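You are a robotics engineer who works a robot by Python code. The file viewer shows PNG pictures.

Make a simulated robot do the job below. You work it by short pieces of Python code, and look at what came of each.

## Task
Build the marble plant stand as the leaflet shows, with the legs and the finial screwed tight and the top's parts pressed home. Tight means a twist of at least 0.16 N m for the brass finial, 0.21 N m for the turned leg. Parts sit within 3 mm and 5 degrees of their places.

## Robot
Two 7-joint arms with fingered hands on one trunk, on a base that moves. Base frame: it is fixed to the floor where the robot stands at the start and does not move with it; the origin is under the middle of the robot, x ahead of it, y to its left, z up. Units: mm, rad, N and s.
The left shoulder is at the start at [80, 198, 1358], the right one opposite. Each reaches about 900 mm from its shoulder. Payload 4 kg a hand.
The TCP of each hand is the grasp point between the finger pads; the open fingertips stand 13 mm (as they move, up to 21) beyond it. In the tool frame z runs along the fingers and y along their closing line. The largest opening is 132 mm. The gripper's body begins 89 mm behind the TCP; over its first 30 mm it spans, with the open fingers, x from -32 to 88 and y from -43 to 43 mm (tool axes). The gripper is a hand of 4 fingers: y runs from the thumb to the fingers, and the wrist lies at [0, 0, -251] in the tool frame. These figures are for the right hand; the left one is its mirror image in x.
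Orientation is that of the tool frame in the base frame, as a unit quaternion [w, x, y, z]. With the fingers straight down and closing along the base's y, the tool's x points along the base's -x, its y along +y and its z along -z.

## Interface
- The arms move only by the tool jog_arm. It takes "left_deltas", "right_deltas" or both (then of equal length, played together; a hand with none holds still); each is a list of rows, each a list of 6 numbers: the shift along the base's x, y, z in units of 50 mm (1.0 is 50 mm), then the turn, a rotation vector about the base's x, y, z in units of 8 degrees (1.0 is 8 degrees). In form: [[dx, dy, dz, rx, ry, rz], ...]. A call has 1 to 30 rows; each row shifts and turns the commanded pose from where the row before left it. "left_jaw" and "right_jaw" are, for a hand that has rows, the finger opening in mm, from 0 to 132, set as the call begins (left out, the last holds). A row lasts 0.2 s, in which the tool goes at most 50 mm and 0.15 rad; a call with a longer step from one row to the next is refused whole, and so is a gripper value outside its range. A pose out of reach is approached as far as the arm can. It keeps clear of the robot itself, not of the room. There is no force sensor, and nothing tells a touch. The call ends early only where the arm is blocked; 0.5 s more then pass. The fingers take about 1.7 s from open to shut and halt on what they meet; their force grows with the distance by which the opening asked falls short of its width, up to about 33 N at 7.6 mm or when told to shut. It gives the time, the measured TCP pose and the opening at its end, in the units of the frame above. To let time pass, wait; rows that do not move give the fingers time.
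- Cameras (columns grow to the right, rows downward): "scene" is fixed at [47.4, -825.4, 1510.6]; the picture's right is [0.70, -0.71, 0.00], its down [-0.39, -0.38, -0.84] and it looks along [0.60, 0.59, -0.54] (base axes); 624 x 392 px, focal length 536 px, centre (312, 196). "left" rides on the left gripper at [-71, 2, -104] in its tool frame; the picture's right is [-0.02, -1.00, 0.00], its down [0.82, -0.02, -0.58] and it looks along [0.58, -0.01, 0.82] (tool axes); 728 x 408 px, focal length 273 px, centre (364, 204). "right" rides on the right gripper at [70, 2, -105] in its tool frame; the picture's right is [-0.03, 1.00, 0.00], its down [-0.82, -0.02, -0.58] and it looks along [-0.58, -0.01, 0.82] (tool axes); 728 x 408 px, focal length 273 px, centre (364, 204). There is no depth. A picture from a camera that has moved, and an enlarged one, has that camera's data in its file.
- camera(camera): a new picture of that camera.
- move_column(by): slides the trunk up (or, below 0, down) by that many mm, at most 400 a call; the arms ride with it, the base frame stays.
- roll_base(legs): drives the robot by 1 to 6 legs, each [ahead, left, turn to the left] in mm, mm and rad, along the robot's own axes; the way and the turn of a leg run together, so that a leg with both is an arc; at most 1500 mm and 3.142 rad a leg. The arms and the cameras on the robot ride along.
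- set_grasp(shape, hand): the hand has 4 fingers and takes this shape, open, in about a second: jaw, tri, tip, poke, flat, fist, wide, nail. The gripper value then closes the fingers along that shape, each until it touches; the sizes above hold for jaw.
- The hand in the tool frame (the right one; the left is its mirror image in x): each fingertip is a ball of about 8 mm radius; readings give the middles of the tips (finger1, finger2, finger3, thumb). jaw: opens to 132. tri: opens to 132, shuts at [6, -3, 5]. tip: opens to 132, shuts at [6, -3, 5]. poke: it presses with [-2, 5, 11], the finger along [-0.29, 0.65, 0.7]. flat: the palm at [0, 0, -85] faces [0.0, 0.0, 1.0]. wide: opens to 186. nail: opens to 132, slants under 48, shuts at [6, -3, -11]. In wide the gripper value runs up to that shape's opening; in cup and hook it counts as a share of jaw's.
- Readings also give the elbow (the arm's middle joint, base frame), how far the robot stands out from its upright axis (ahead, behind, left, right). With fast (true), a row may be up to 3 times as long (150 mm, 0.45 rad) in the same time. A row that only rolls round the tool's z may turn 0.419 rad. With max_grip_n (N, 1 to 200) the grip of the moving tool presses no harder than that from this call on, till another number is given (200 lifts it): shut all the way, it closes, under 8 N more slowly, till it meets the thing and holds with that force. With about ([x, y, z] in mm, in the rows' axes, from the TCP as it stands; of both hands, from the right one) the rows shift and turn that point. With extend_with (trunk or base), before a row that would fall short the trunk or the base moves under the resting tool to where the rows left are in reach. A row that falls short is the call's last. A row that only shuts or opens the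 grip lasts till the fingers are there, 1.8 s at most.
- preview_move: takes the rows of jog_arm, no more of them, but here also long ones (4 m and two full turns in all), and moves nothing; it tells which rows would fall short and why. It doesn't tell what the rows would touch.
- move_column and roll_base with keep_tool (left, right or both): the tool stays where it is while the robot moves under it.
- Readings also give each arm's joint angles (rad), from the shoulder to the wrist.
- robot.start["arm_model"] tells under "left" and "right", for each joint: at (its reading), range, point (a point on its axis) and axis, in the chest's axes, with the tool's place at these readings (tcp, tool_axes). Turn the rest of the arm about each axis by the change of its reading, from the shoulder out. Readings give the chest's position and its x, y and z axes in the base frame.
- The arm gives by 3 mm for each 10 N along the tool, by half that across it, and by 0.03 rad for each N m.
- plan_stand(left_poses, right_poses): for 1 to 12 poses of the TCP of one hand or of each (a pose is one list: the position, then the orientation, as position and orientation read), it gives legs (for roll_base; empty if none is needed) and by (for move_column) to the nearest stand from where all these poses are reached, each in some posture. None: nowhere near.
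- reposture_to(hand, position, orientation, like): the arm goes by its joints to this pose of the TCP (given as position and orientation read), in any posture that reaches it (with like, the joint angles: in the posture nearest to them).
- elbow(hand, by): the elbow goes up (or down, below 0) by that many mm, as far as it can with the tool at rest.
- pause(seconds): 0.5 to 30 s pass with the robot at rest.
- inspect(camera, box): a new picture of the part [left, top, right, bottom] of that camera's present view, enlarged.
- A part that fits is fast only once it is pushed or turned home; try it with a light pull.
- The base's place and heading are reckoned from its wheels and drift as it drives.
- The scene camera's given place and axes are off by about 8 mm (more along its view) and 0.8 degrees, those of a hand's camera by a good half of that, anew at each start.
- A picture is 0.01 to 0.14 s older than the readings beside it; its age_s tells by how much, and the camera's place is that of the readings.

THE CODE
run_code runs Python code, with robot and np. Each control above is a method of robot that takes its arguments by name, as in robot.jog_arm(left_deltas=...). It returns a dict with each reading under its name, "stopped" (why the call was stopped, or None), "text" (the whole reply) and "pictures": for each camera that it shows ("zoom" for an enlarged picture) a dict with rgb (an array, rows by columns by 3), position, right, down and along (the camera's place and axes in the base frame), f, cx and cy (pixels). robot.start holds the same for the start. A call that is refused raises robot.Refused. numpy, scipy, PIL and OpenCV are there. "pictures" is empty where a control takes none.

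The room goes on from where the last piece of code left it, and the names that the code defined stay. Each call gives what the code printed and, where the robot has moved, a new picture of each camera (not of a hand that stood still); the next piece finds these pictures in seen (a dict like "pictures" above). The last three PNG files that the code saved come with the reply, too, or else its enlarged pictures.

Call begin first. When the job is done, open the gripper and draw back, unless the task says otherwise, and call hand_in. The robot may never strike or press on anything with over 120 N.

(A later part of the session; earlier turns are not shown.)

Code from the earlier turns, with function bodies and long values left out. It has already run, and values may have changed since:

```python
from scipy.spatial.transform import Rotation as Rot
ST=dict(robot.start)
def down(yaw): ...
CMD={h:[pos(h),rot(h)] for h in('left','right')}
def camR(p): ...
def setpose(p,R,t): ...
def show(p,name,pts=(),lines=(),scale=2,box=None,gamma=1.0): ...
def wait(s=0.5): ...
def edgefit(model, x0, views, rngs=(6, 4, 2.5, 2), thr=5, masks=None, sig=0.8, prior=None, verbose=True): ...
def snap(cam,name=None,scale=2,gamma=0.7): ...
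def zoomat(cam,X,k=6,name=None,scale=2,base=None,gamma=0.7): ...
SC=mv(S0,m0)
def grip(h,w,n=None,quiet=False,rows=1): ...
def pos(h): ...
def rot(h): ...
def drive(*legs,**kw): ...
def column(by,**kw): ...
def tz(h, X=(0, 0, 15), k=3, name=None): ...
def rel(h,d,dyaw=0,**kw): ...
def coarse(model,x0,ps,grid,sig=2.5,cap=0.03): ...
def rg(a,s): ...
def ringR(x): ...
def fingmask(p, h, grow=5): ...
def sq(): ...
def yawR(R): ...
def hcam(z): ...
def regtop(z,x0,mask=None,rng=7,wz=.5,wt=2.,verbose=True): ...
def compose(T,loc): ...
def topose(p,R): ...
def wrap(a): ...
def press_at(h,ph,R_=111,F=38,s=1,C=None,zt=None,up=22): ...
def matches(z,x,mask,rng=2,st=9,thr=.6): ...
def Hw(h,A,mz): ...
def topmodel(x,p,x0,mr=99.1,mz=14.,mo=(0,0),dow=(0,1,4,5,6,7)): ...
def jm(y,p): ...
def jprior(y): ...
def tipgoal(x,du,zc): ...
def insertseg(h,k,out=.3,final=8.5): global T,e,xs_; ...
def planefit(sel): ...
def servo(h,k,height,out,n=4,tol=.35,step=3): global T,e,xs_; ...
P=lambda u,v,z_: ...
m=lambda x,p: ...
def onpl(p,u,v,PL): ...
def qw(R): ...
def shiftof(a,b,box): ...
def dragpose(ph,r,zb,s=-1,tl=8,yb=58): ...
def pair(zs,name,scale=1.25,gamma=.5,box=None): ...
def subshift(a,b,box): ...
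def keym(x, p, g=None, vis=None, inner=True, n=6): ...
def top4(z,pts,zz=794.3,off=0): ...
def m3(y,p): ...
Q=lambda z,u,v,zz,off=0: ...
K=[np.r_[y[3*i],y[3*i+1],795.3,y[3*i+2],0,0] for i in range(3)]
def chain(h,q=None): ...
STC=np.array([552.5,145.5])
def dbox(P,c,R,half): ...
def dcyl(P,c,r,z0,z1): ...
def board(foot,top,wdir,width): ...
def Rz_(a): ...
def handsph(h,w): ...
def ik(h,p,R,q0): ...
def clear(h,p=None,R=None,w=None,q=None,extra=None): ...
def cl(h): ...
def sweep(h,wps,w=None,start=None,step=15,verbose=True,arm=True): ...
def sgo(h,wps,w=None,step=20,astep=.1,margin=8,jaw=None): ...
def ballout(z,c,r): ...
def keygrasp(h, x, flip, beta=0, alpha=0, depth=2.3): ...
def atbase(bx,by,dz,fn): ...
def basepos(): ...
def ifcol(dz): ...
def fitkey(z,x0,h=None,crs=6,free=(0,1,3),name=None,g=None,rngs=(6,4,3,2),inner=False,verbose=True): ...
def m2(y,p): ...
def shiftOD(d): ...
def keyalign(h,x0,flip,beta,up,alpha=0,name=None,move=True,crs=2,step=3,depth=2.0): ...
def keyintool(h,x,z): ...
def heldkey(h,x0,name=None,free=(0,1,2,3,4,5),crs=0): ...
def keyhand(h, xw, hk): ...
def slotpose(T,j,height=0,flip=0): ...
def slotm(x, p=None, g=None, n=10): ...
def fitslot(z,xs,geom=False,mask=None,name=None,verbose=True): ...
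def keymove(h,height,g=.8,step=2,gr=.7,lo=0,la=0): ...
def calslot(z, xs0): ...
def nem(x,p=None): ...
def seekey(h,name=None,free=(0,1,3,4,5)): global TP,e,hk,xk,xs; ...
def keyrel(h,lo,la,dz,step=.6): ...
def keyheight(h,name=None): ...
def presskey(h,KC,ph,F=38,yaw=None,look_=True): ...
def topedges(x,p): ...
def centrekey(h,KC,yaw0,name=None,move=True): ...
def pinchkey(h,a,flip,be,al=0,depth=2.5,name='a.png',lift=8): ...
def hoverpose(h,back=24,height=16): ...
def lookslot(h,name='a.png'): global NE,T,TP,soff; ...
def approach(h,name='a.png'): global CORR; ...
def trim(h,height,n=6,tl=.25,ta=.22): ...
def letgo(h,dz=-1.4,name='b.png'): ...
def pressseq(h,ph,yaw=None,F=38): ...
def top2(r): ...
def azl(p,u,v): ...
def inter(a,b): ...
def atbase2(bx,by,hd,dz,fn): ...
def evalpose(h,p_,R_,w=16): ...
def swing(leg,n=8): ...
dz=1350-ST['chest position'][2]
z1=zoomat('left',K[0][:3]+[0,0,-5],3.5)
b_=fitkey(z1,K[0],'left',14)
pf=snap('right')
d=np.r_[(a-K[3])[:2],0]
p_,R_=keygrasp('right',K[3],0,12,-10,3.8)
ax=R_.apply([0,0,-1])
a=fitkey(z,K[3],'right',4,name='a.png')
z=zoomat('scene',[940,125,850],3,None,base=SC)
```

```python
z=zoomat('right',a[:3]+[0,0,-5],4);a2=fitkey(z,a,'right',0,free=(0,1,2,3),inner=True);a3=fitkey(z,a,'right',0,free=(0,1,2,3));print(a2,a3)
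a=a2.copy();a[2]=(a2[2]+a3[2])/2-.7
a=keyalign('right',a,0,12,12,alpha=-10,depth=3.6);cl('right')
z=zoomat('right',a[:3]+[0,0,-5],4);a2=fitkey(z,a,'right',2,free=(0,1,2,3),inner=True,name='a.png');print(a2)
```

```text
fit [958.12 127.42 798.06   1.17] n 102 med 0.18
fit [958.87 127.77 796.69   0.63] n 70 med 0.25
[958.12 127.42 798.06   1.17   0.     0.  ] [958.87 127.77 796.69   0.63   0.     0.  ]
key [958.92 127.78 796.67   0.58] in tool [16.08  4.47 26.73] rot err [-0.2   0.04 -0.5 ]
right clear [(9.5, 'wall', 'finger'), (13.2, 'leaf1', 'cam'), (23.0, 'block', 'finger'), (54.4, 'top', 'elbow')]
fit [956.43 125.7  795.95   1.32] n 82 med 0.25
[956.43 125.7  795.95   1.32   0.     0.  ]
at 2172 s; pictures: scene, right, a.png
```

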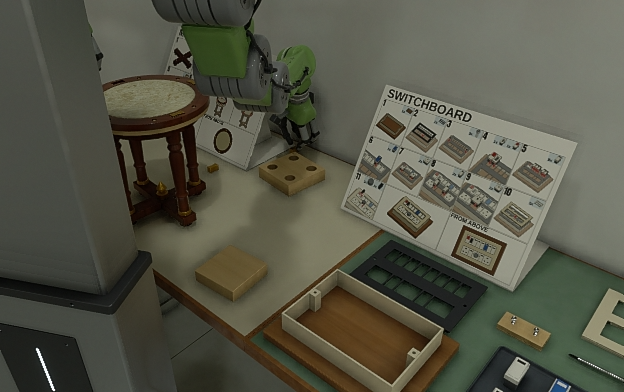

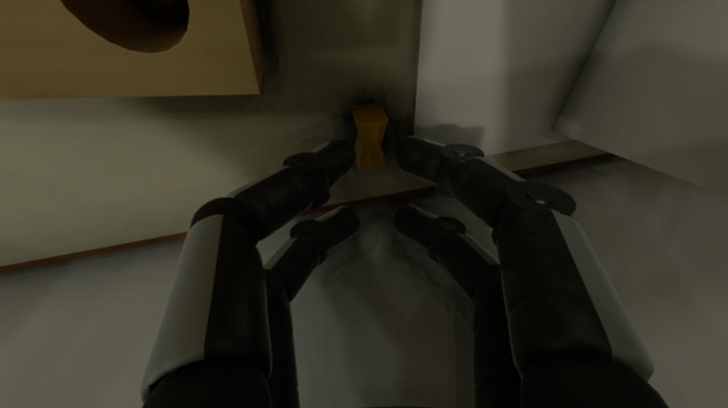

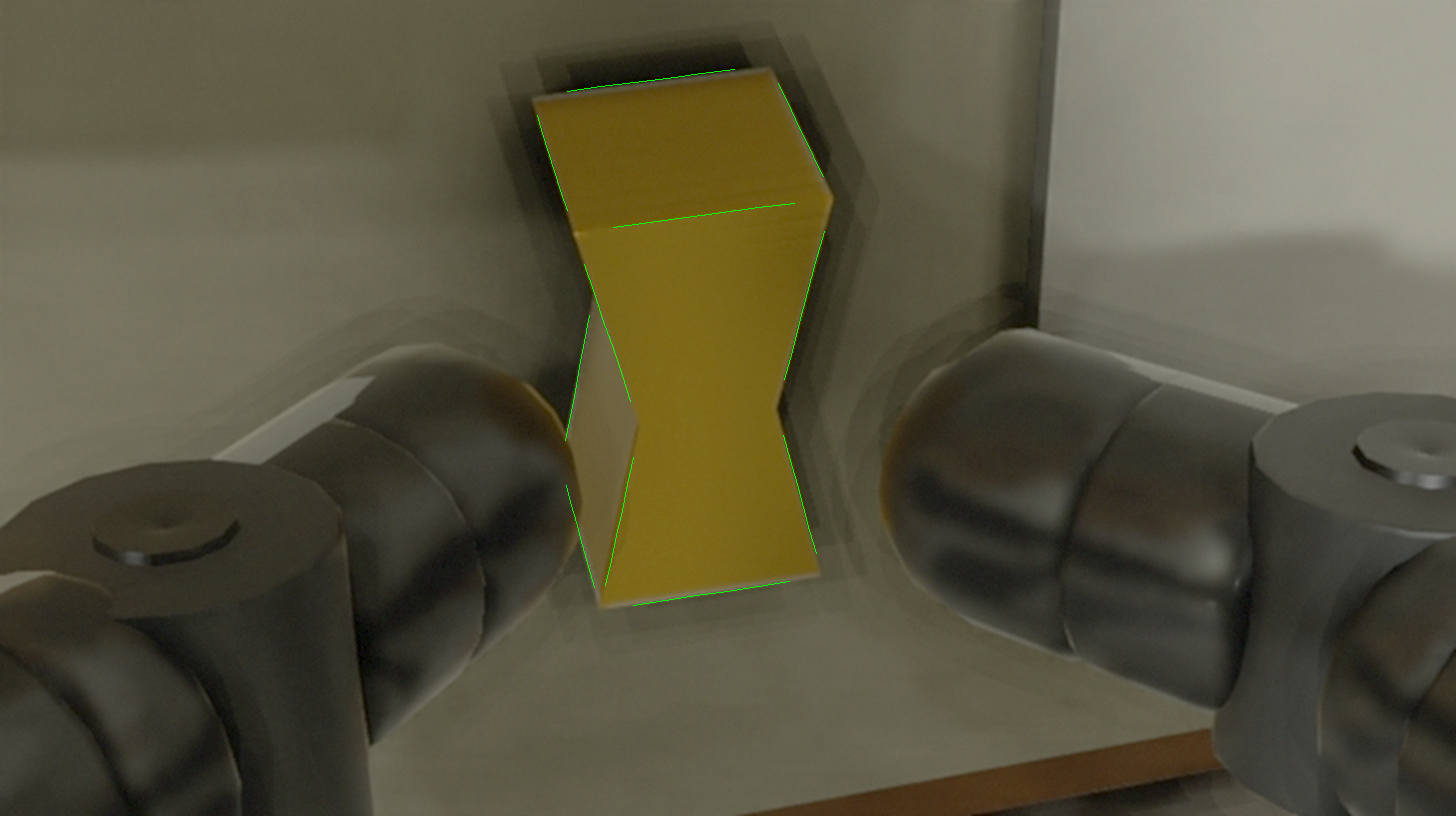

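```python
a=a2.copy();a[2]=795.7
hk,zp=pinchkey('right',a,0,12,-10,depth=3.6);print(zp);cl('right')
```

```text
key [956.62 125.76 795.7    1.29] in tool [19.85 -0.98 12.43] rot err [-0.18 -0.15  0.78]
key [958.11 125.97 795.7    1.16] in tool [16.63  0.38  6.57] rot err [0.39 0.13 0.14]
key [958.6  124.77 795.7    0.84] in tool [17.85  1.43  2.81] rot err [ 0.02 -0.18 -0.73]
right clear [(8.9, 'wall', 'finger'), (15.6, 'leaf1', 'flange'), (22.4, 'block', 'finger'), (55.8, 'top', 'elbow')]
[[17.9, 10.0, 6.2], [-17.3, 5.9, 4.1], [-18.2, -6.2, 3.1], [18.6, -9.9, 5.1]]
on table [-17.1    0.43  -2.81   0.35  -8.88  11.85]
lifted [-17.94   0.28  -1.05   0.22  -6.97  11.16]
801.8055870116583
right clear [(10.6, 'wall', 'finger'), (13.3, 'leaf1', 'cam'), (22.7, 'block', 'finger'), (55.7, 'top', 'elbow')]
at 2180 s; pictures: scene, right, a.png
```

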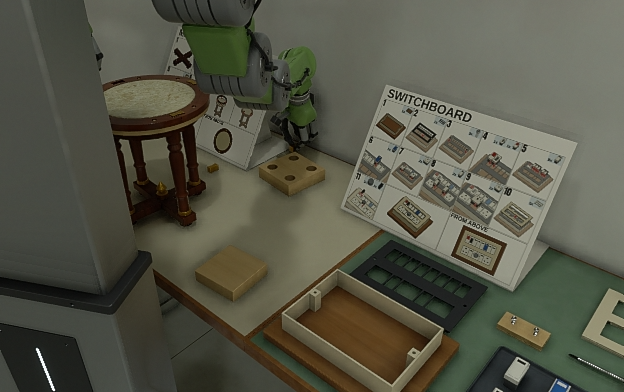

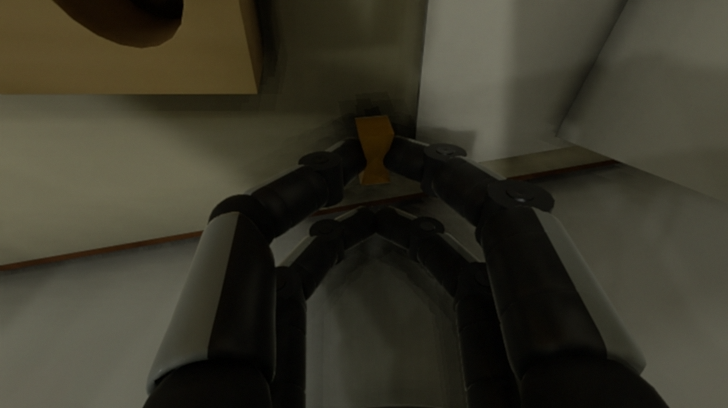

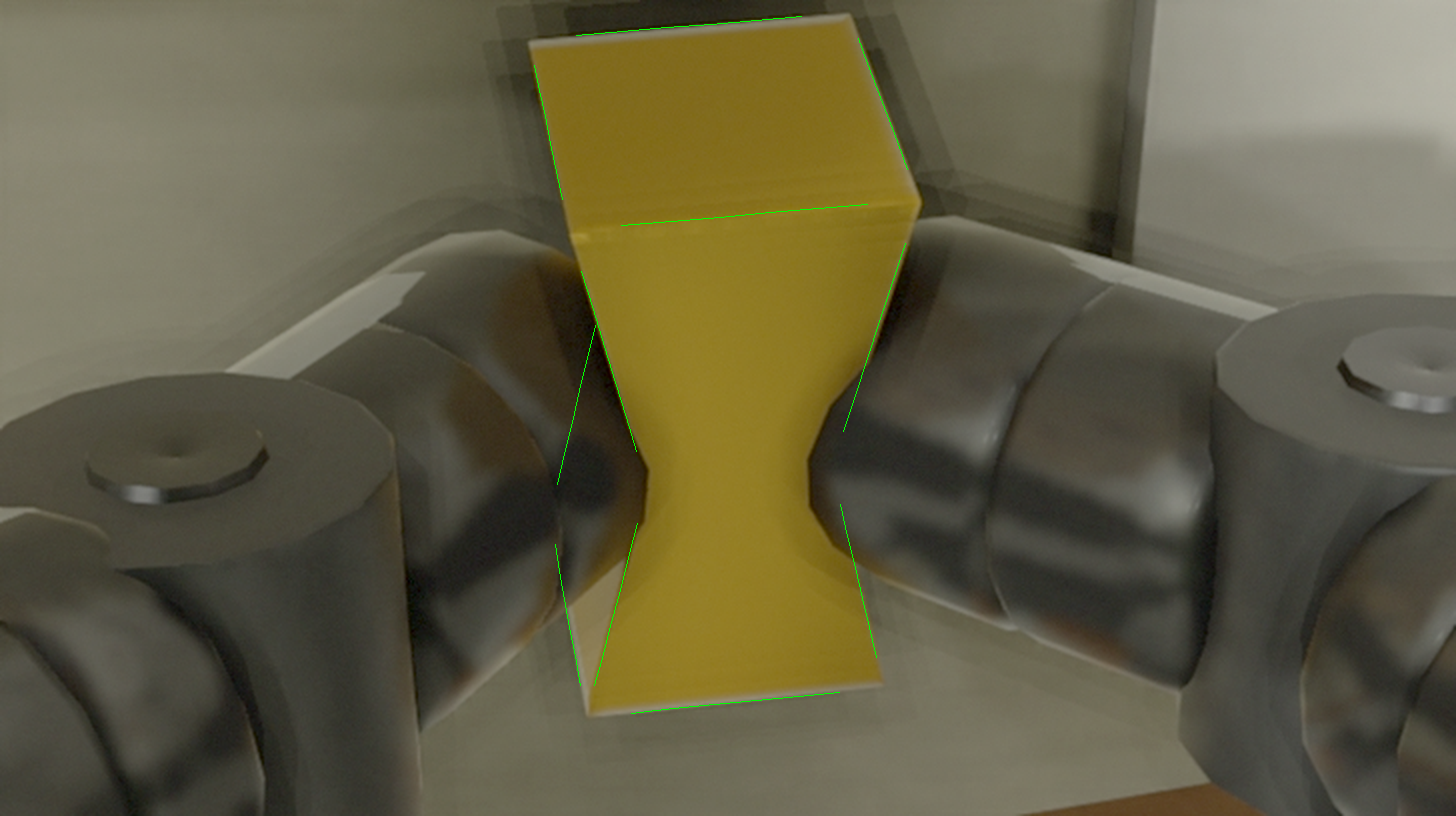

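```python
R_=CMD['right'][1];p0=CMD['right'][0]
xw=np.array([750,-90,795.3+12,0,0,0])
sgo('right',[(p0+[-6,-12,22],R_),((935,50,865),R_),((850,-40,860),R_),((770,-85,835),R_)],w=8,step=15,margin=8);wait(.5)
hk,_=heldkey('right',hk,free=(0,1,3,4,5));print(hk)
p_,R_=keyhand('right',xw,hk)
sgo('right',[(p_,R_)],w=8,step=8,margin=20);wait(.6)
hk,_=heldkey('right',hk,'a.png',free=(0,1,3,4,5));print(hk)
def keyworld(h):
    Rh=rot(h)*down(0).inv();return topose(pos(h)+Rh.apply(hk[:3]),Rh.as_matrix()@ringR(hk))
print(keyworld('right'))
```

```text
sweep [(12.8, 'wall', 'finger', [972.0, 120.0, 819.0]), (15.7, 'leaf1', 'cam', [972.0, 120.0, 819.0]), (19.2, 'block', 'finger', [957.0, 93.0, 842.0])] ikerr 0.0
every row is in reach
right pos [770.39 -86.   834.2 ] err [ 0.39 -1.   -0.8 ] rerr [0.08 0.09 0.41] w 0.8 q [ 0.23 -0.62  0.7   1.7   2.66  1.85  1.3 ]
right clear [(40.3, 'block', 'finger'), (72.0, 'leaf2', 'finger'), (132.0, 'mblock', 'cam'), (137.4, 'top', 'forearm')]
[-17.74   0.52  -1.64  -0.03  -8.66  11.96]
sweep [(31.1, 'block', 'finger', [767.0, -91.0, 812.0]), (63.0, 'leaf2', 'finger', [767.0, -91.0, 812.0]), (114.8, 'mblock', 'cam', [767.0, -91.0, 812.0])] ikerr 0.0
every row is in reach
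right pos [767.87 -91.24 814.4 ] err [ 0.85 -0.21  1.93] rerr [0.02 0.05 0.33] w 0.8 q [ 0.22 -0.61  0.66  1.67  2.67  1.78  1.34]
right clear [(33.6, 'block', 'finger'), (63.8, 'leaf2', 'finger'), (116.8, 'mblock', 'cam'), (136.5, 'top', 'forearm')]
[-17.84   0.54  -1.64  -0.06  -8.93  12.68]
[751.85 -91.16 808.33   0.33  -0.15   0.77]
at 2187 s; pictures: scene, right, a.png
```

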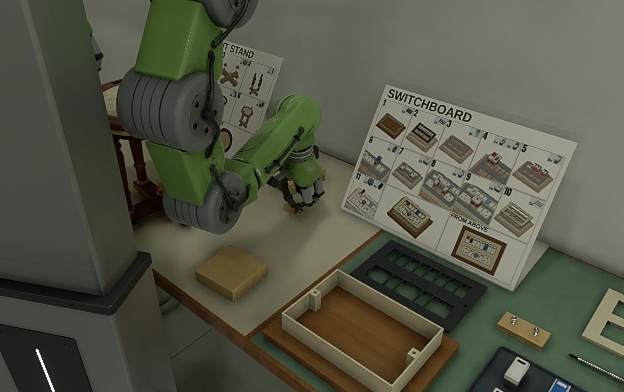

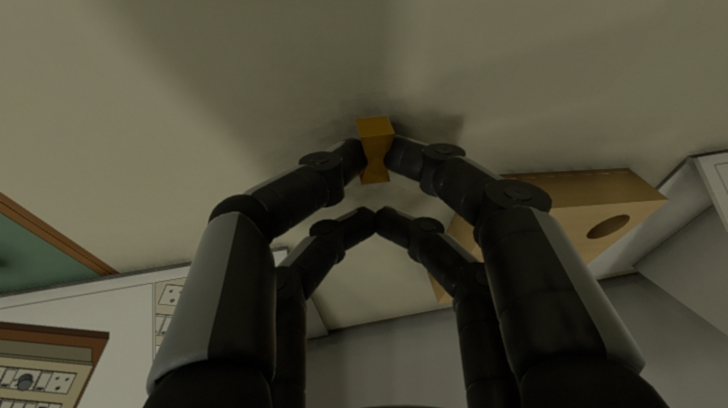

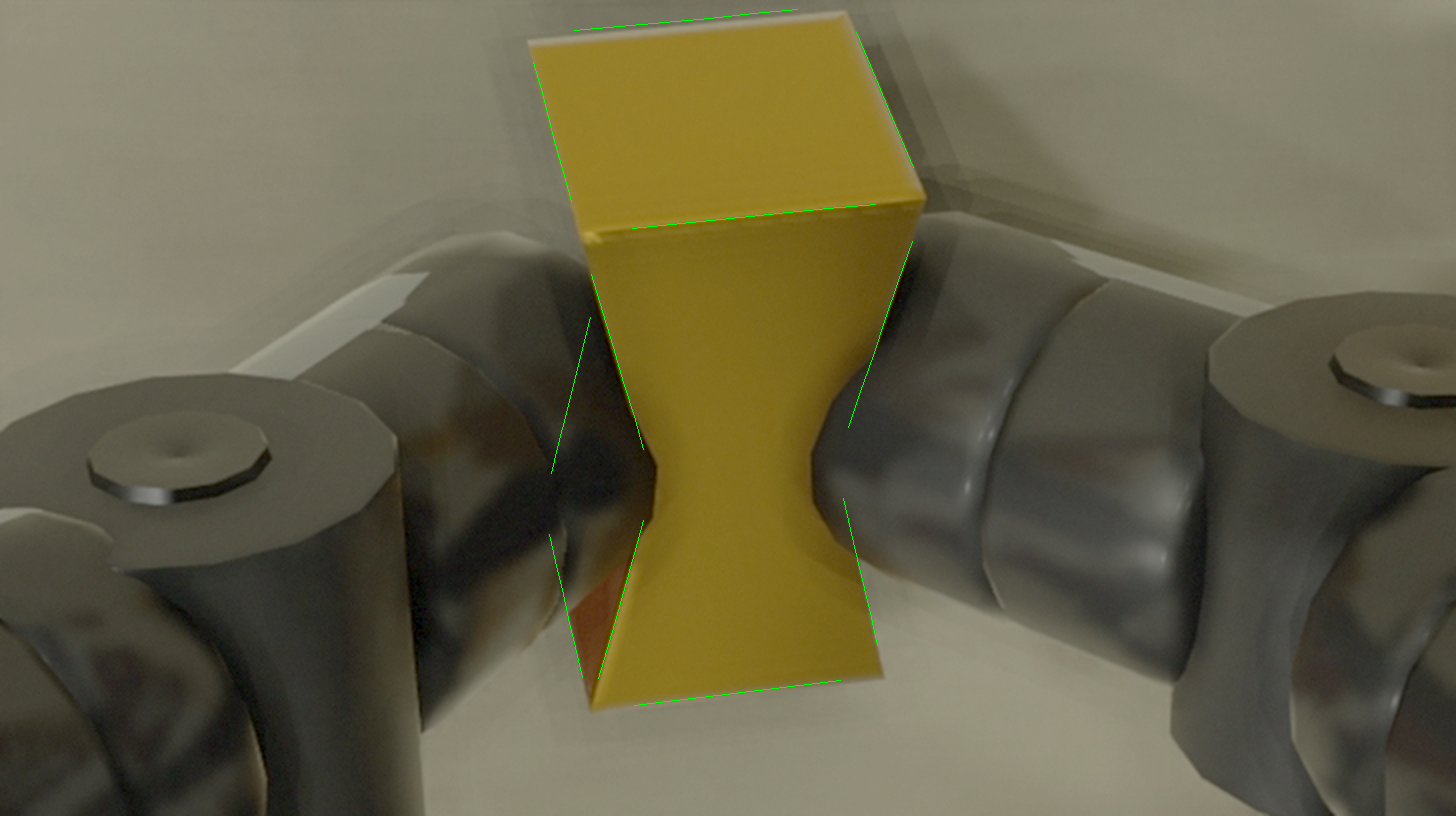

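```python
def setdown(h):
    for i in range(3):
        d=keyworld(h)[2]-795.3
        if d<.6: break
        rel(h,[0,0,-(d-2 if d>4 else d)],step=2,quiet=True);wait(.6)
    x=keyworld(h);print('set at',x.round(1),'dz',(pos(h)[2]-CMD[h][0][2]).round(1))
    grip(h,17,n=5,quiet=True);wait(1.2)
    rel(h,[0,0,20],step=4,quiet=True);wait(.5);return np.r_[x[:2],795.3,x[3],0,0]
a=setdown('right')
p_,R_=keygrasp('right',a,0,6,0,2.0)
sgo('right',[(p_+[0,0,24],R_)],step=8,astep=.06,margin=12,jaw=18);wait(.6)
z=zoomat('right',a[:3]+[0,0,-5],4);a=fitkey(z,a,'right',4);a2=fitkey(z,a,'right',0,free=(0,1,2,3),name='a.png');print(a,a2)
```

```text
set at [749.8 -89.  794.6   0.3  -0.3   0.9] dz 0.4
sweep [(27.1, 'block', 'finger', [767.0, -89.0, 824.0]), (66.9, 'leaf2', 'finger', [767.0, -90.0, 822.0]), (115.6, 'top', 'forearm', [767.0, -89.0, 824.0])] ikerr 0.0
every row is in reach
right pos [766.73 -88.66 821.9 ] err [-0.45  0.24 -2.25] rerr [ 0.27 -0.07 -0.08] w 16.4 q [ 0.12 -0.53  0.75  1.53  2.43  2.03  1.3 ]
right clear [(26.3, 'block', 'finger'), (68.5, 'leaf2', 'finger'), (115.5, 'top', 'forearm'), (127.4, 'legs', 'forearm')]
fit [749.52 -90.23   0.31] n 87 med 0.25
fit [749.34 -90.24 795.7    0.28] n 88 med 0.25
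[749.52 -90.23 795.3    0.31   0.     0.  ] [749.34 -90.24 795.7    0.28   0.     0.  ]
at 2199 s; pictures: scene, right, a.png
```

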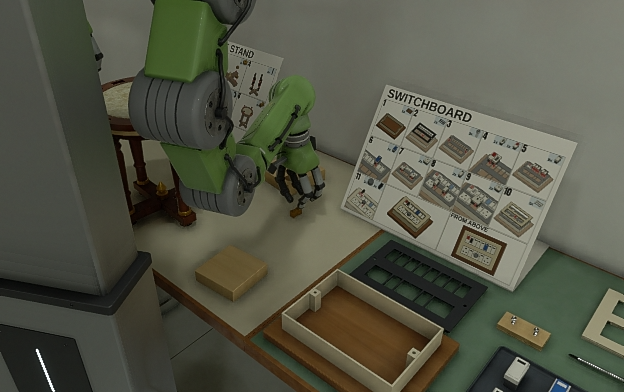

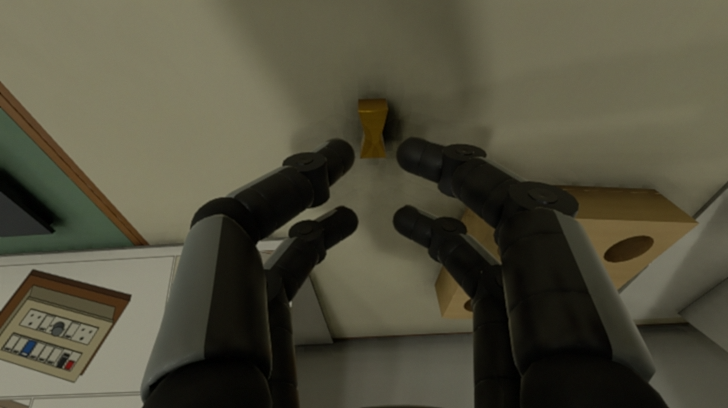

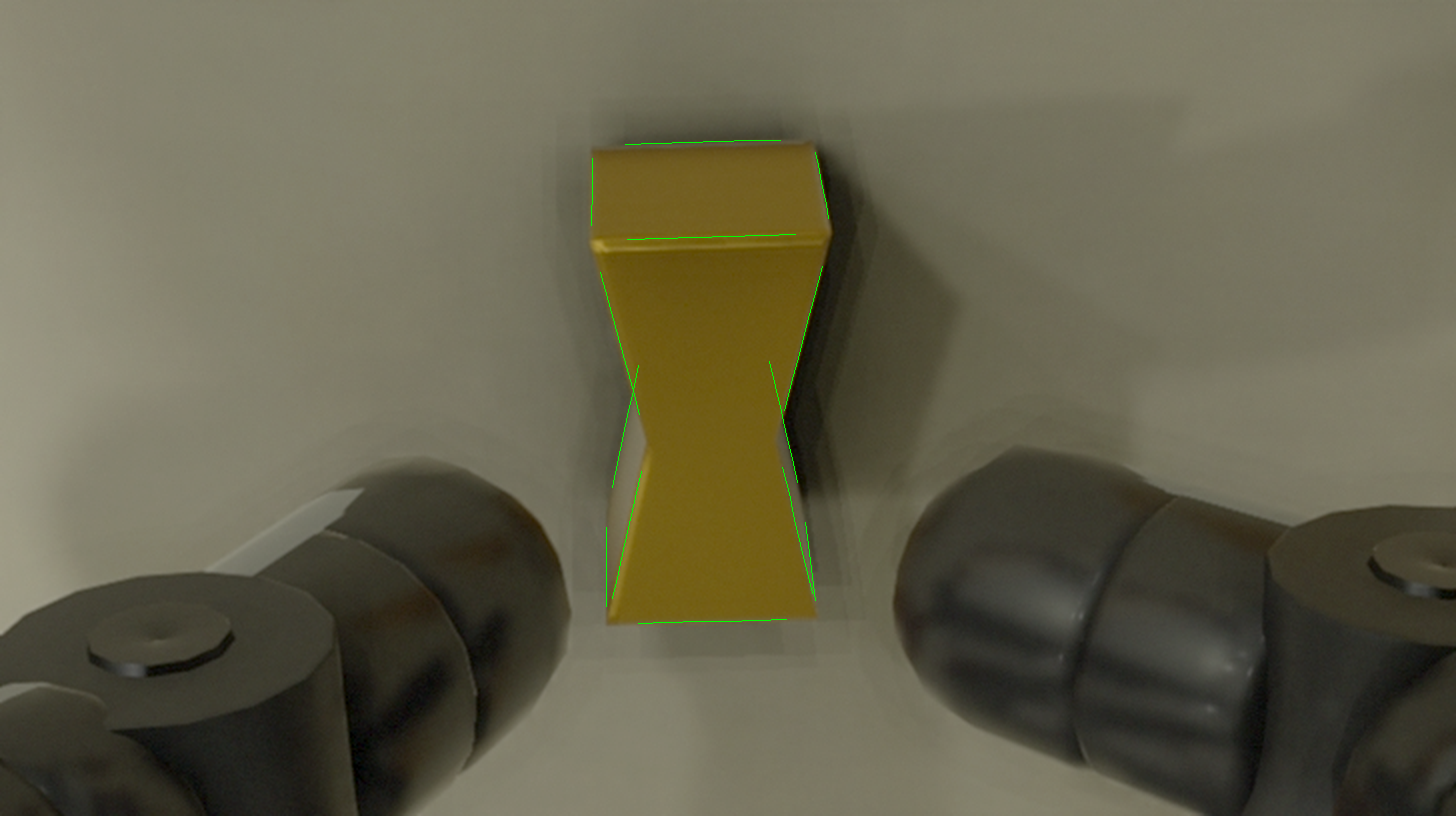

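```python
a=keyalign('right',a,0,6,11,depth=2.0)
hk,zp=pinchkey('right',a,0,6,0,depth=1.9)
```

```text
key [749.51 -90.23 795.3    0.31] in tool [20.01 -0.29 25.83] rot err [-0.29 -0.02 -0.07]
key [750.31 -88.82 795.3    0.3 ] in tool [18.97 -0.39 13.35] rot err [ 0.09 -0.32 -0.07]
key [750.35 -89.74 795.3    0.62] in tool [17.17  0.31  8.96] rot err [0.15 0.34 0.32]
key [750.27 -89.96 795.3    0.41] in tool [17.89 -0.83  2.46] rot err [-0.17 -0.09 -0.37]
right clear [(17.5, 'block', 'finger'), (58.5, 'leaf2', 'finger'), (115.6, 'top', 'forearm'), (121.9, 'mblock', 'cam')]
[[18.2, 12.0, 6.2], [-18.2, 6.8, 3.8], [-17.7, -5.2, 4.8], [19.0, -7.5, 5.8]]
on table [-17.84   1.85  -2.46  -0.07  -0.19   5.91]
lifted [-18.01   1.89  -2.05  -0.29  -0.51   6.1 ]
at 2209 s; pictures: scene, right, a.png
```

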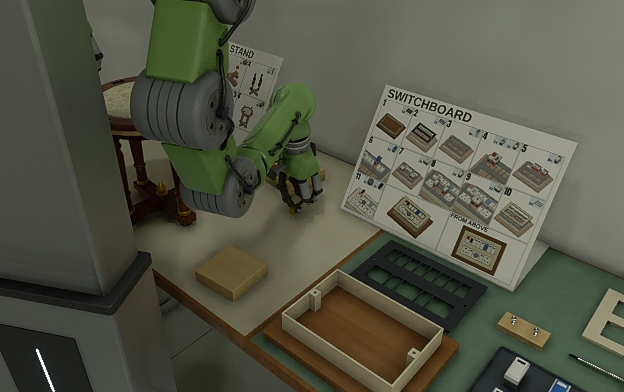

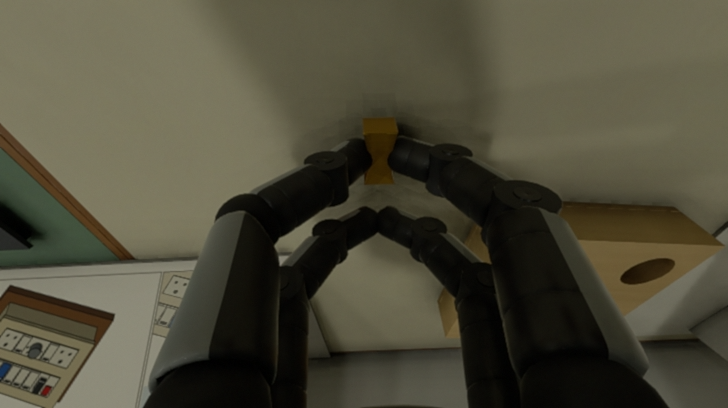

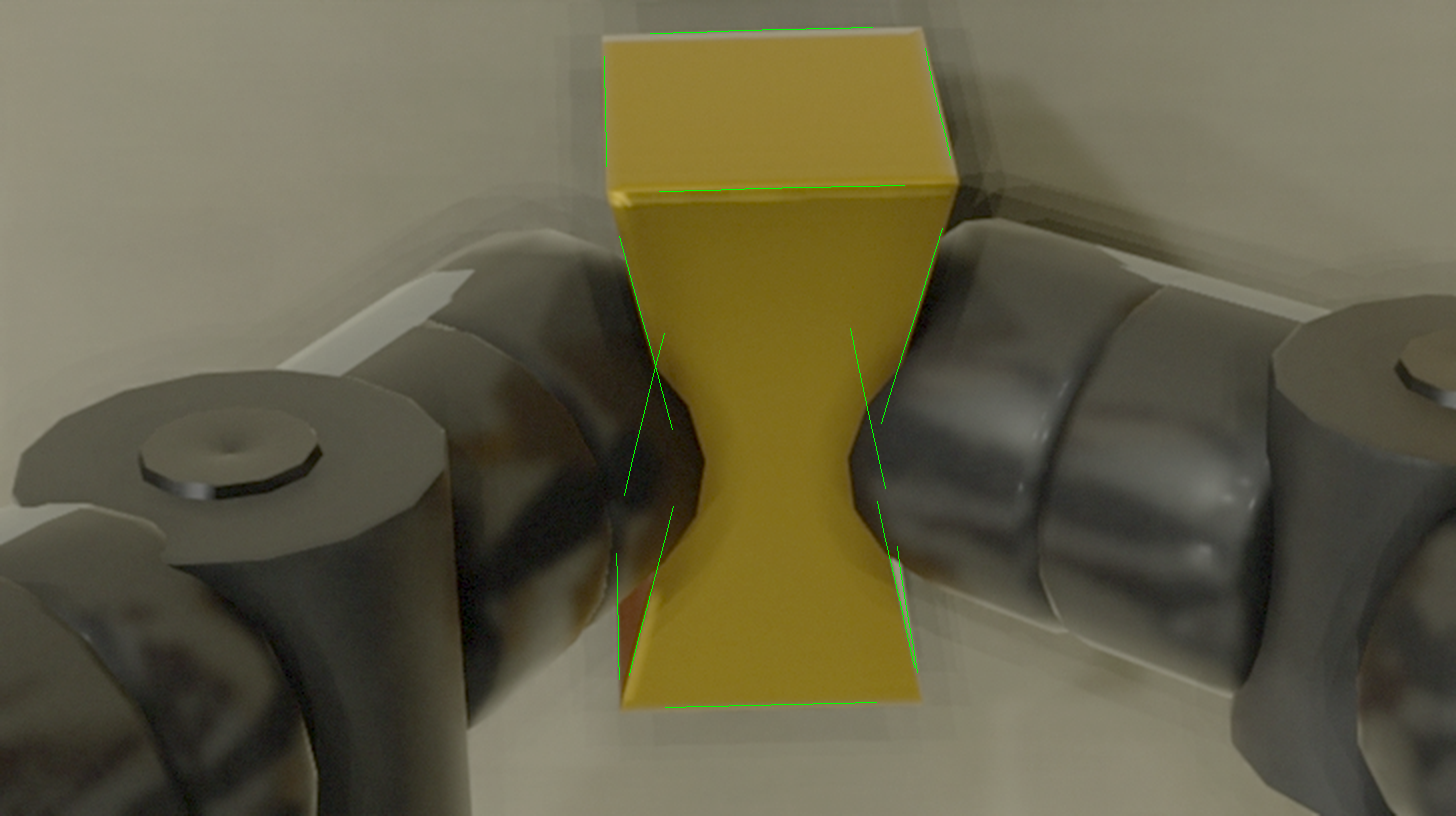

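```python
R_=CMD['right'][1];p0=CMD['right'][0]
sgo('right',[(p0+[0,0,40],R_),((810,-70,930),R_),((830,-50,1010),R_)],w=8,step=18,margin=12)
column(ST['trunk travel left (down, up)'][1]);cl('left');cl('right')
if swing([-130,0,0])>25: drive([-130,0,0])
print(basepos())
sgo('left',[((330,420,1090),CMD['left'][1])],step=25,margin=25)
J=2;TP=np.array([*STC,1043.3,-.8,0,0])
for fl in(0,1):
    p_,R_=keyhand('right',slotpose(TP,J,16,fl),hk)
    if abs(wrap(yawR(R_)-89))<20: FL=fl
p_,R_=hoverpose('right');print(FL,p_,pos('right'))
Rm=Rot.from_euler('z',-45,degrees=True)*R_
sgo('right',[((640,-20,1105),Rm),((500,100,1105),R_),(p_+[0,0,8],R_),(p_,R_)],w=8,step=20,astep=.12,margin=12);wait(.6)
lookslot('right')
```

```text
sweep [(28.1, 'block', 'finger', [768.0, -89.0, 821.0]), (67.3, 'leaf2', 'finger', [768.0, -89.0, 821.0]), (115.8, 'top', 'forearm', [768.0, -89.0, 821.0])] ikerr 0.0
every row is in reach
right pos [ 833.2   -48.88 1010.2 ] err [3.2  1.12 0.2 ] rerr [0.27 0.16 0.35] w 0.0 q [ 0.1  -0.42  1.36  1.17  1.94  2.71  0.83]
right clear [(114.4, 'leaf2', 'finger'), (119.8, 'top', 'elbow'), (141.3, 'legs', 'elbow'), (161.9, 'leaf1', 'finger')]
None [305.9, -94.3, 1426.8]
left clear [(75.3, 'lwall', 'finger'), (119.0, 'top', 'finger'), (142.6, 'legs', 'finger'), (305.9, 'cross', 'finger')]
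right clear [(146.2, 'leaf2', 'finger'), (159.7, 'top', 'elbow'), (164.2, 'wall', 'finger'), (184.5, 'leaf1', 'finger')]
swing {'left': (75.3, 'lwall', 'finger'), 'right': (134.4, 'top', 'finger')}
None [185.8, -166.3, 0.532] [190.5, -163.7, 1426.8] [522.0, 275.0, 373.0, 299.0]
(array([ 184.63, -155.1 ,    0.  ]), np.float64(31.409276218909888))
sweep [(76.5, 'lwall', 'finger', [330.0, 420.0, 1090.0]), (99.8, 'top', 'finger', [420.0, 370.0, 1104.0]), (143.1, 'legs', 'finger', [420.0, 370.0, 1104.0])] ikerr 0.0
every row is in reach
left pos [ 330.16  418.64 1092.6 ] err [ 0.16 -1.36  2.6 ] rerr [0. 0. 0.] w 20.0 q [ 0.57 -0.35  1.53  0.86  1.93  2.77 -0.22]
left clear [(77.9, 'lwall', 'finger'), (176.5, 'top', 'finger'), (224.0, 'legs', 'finger'), (345.5, 'cross', 'finger')]
1 [ 439.81  188.77 1092.37] [ 717.9  -118.15 1082.4 ]
sweep [(17.9, 'top', 'finger', [440.0, 189.0, 1092.0]), (66.4, 'legs', 'finger', [440.0, 189.0, 1092.0]), (235.8, 'leaf2', 'finger', [709.0, -110.0, 1086.0])] ikerr 0.0
every row is in reach
right pos [ 439.16  191.27 1091.3 ] err [-0.65  2.51 -1.07] rerr [ 0.14  0.15 -0.18] w 0.3 q [-0.84 -0.04  1.23  0.87  2.15  2.55  0.39]
right clear [(16.8, 'top', 'finger'), (65.4, 'legs', 'finger'), (263.9, 'cross', 'finger'), (343.8, 'lwall', 'finger')]
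regtop [ 554.04  147.41 1043.23   -1.1    -0.14   -0.02] n 117 med mm 0.04
regtop [ 554.05  147.41 1043.24   -1.1    -0.14   -0.02] n 117 med mm 0.04
fit [ 0.36 -0.49 -1.37 13.76  7.57  4.87] n 56 med 0.62
0 [-0.04  0.47] 0.01; 1 [ 0.04 -0.21] 0.18; 2 [-0.22] 0.01; 3 [0.16] 0.04; 4 [-0.13] 0.03;
at 2225 s; pictures: scene, right, left, a.png
```

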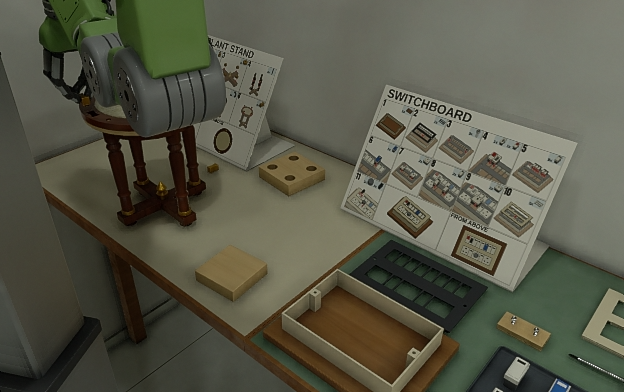

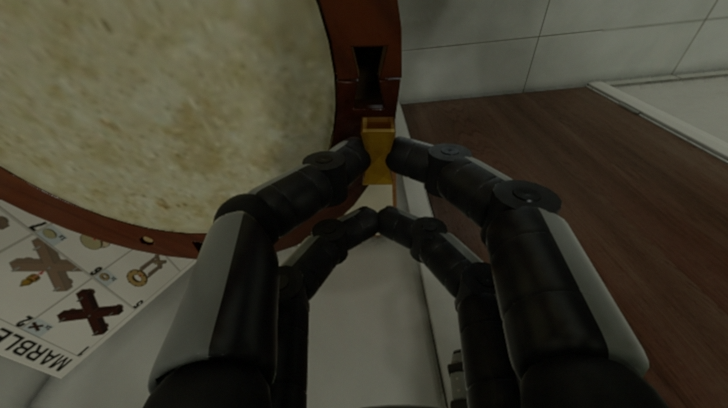

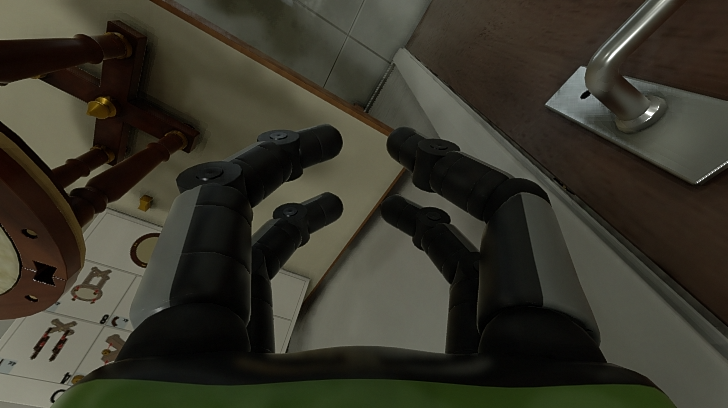

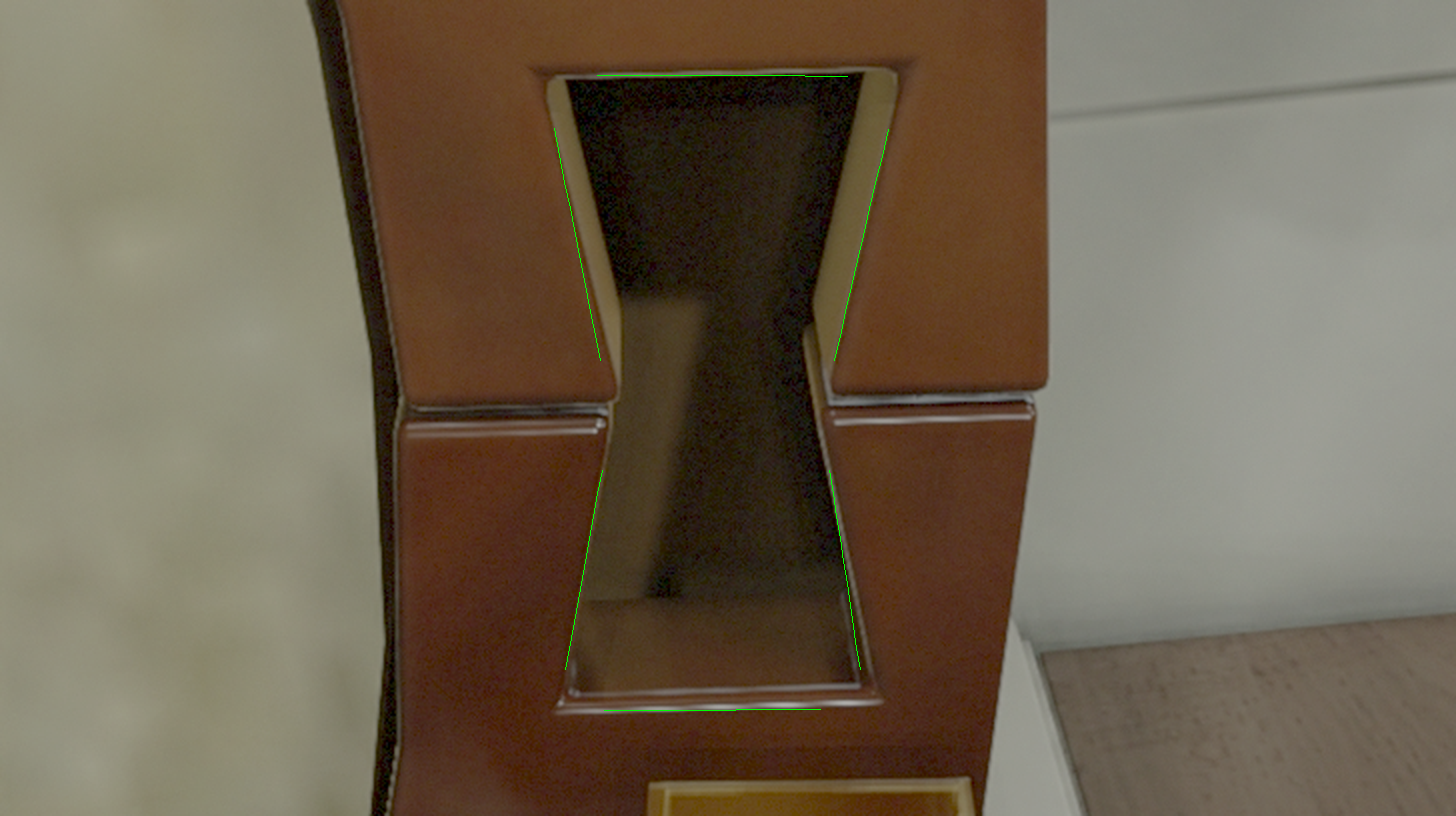

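```python
p=snap('right');T=regtop(p,TP,fingmask(p,'right',3));x0=slotpose(T,J,-15,FL)
z=zoomat('right',x0[:3],5);setpose(z,camR(p),p['position'])
f=lambda y:compose(x0,np.array([y[0],y[1],0,0,0,0]))
y=edgefit(lambda y,p:slotm(f(y)),np.array([.2,-.3]),[z],rngs=(5,3,3),thr=1.)
soff=np.array([y[0],y[1],0,0,0,0]);NE=calslot(z,compose(x0,soff));NE=[NE[0]]+NE[2:]
show(z,'b.png',gamma=.45,lines=slotm(f(y)))
approach('right')
```

```text
regtop [ 554.05  147.41 1043.22   -1.1    -0.12   -0.01] n 117 med mm 0.04
fit [ 0.06 -0.27] n 53 med 1.23
0 [-0.02  0.29] 0.02; 1 [0.01 0.05] 0.04; 2 [-0.] 0.02; 3 [0.2] 0.04; 4 [0.01] 0.04; 
hk [-18.2    1.71  -2.18  -1.82  -0.19   3.59] corr [0.   0.02 0.   0.  ] | e long 24.49 lat 3.51 h 14.91 yaw -1.41 roll 0.46 pitch -2.67 | dz -1.0
hk [-18.2    1.49  -2.18  -2.24   2.05   3.52] corr [-0.17 -0.    0.   -0.09] | e long -0.14 lat 0.28 h 7.80 yaw -0.62 roll 2.38 pitch -1.53 | dz -1.5
hk [-18.21   1.5   -2.18  -2.34   2.01   3.69] corr [-0.09  0.1  -0.   -0.12] | e long -0.12 lat 0.17 h 3.88 yaw -0.24 roll 1.63 pitch -0.43 | dz -2.3
hk [-18.22   1.52  -2.18  -2.34   1.82   3.66] corr [-0.53 -0.05  0.   -0.01] | e long 0.80 lat 0.27 h 1.21 yaw -0.35 roll 0.73 pitch -0.44 | dz -2.9
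at 2230 s; pictures: scene, right, b.png, a.png
```

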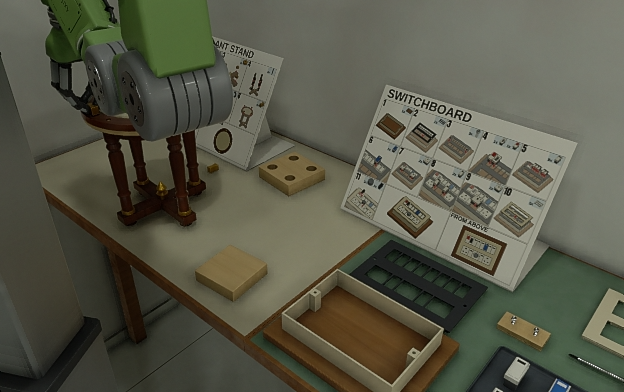

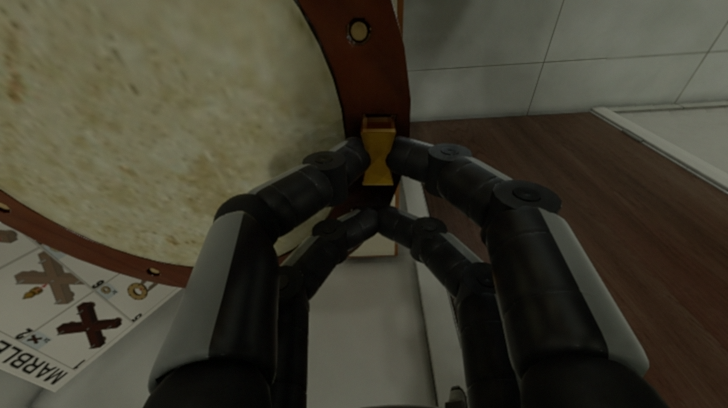

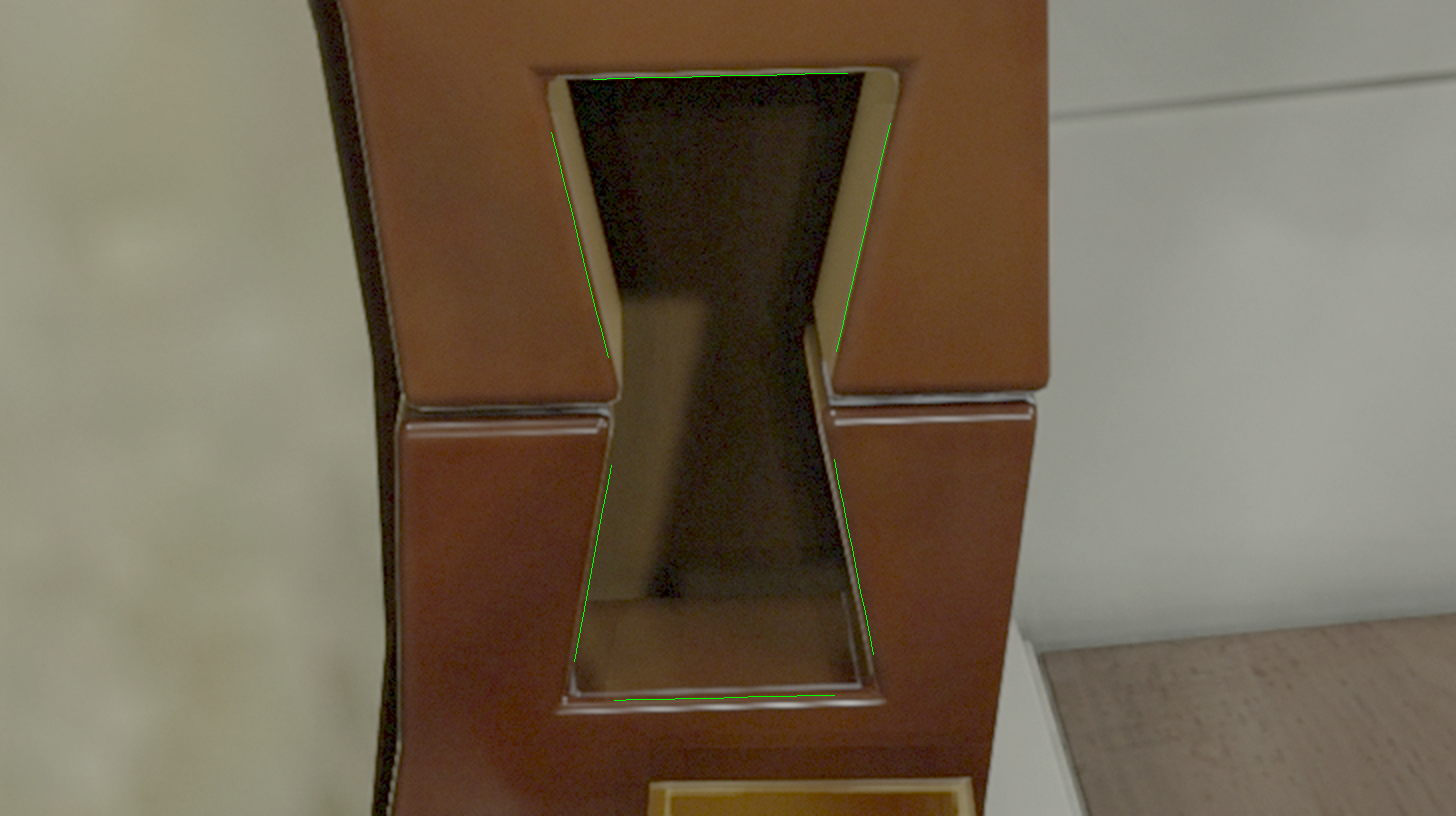

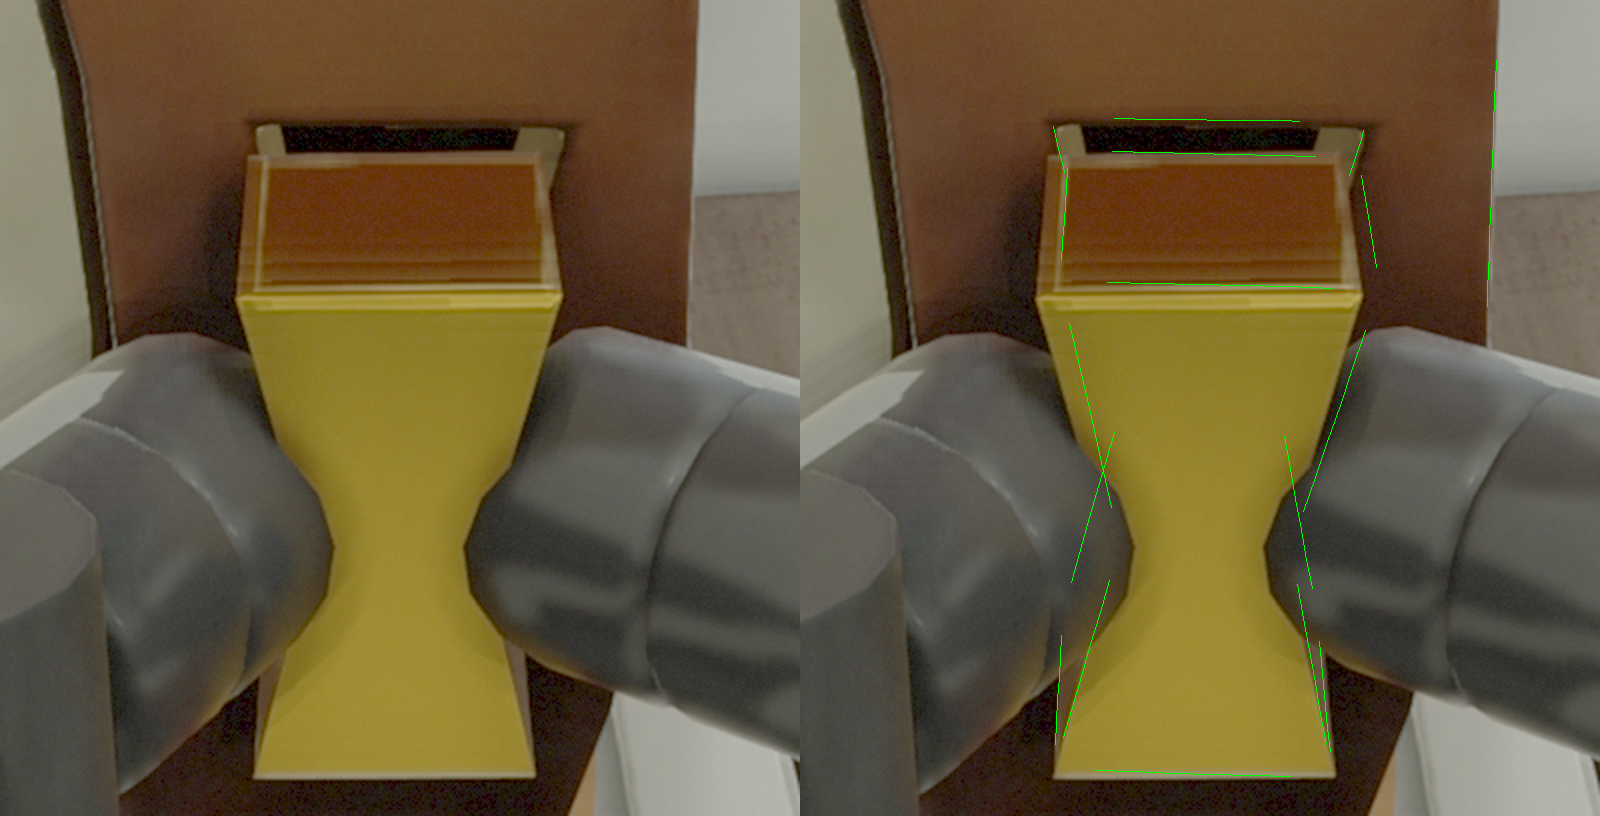

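```python
keyrel('right',0,0,3.5,step=1)
z,t=tz('right',[18,0,8],5);q=hcam(z);x0=np.array([-18.0,1.2,-2.18,-.3,-.4,6.0])
x1=coarse(lambda x,p:keym(x,p,vis=x0,inner=False),x0,[q],{0:rg(.6,.2),1:rg(1.2,.15)},sig=1.2);print(x1)
show(q,'a.png',gamma=.5,lines=keym(x1,q));show(q,'b.png',gamma=.5)
```

```text
[-17.4    1.2   -2.18  -0.3   -0.4    6.  ]
at 2232 s; pictures: scene, right, a.png, b.png
```

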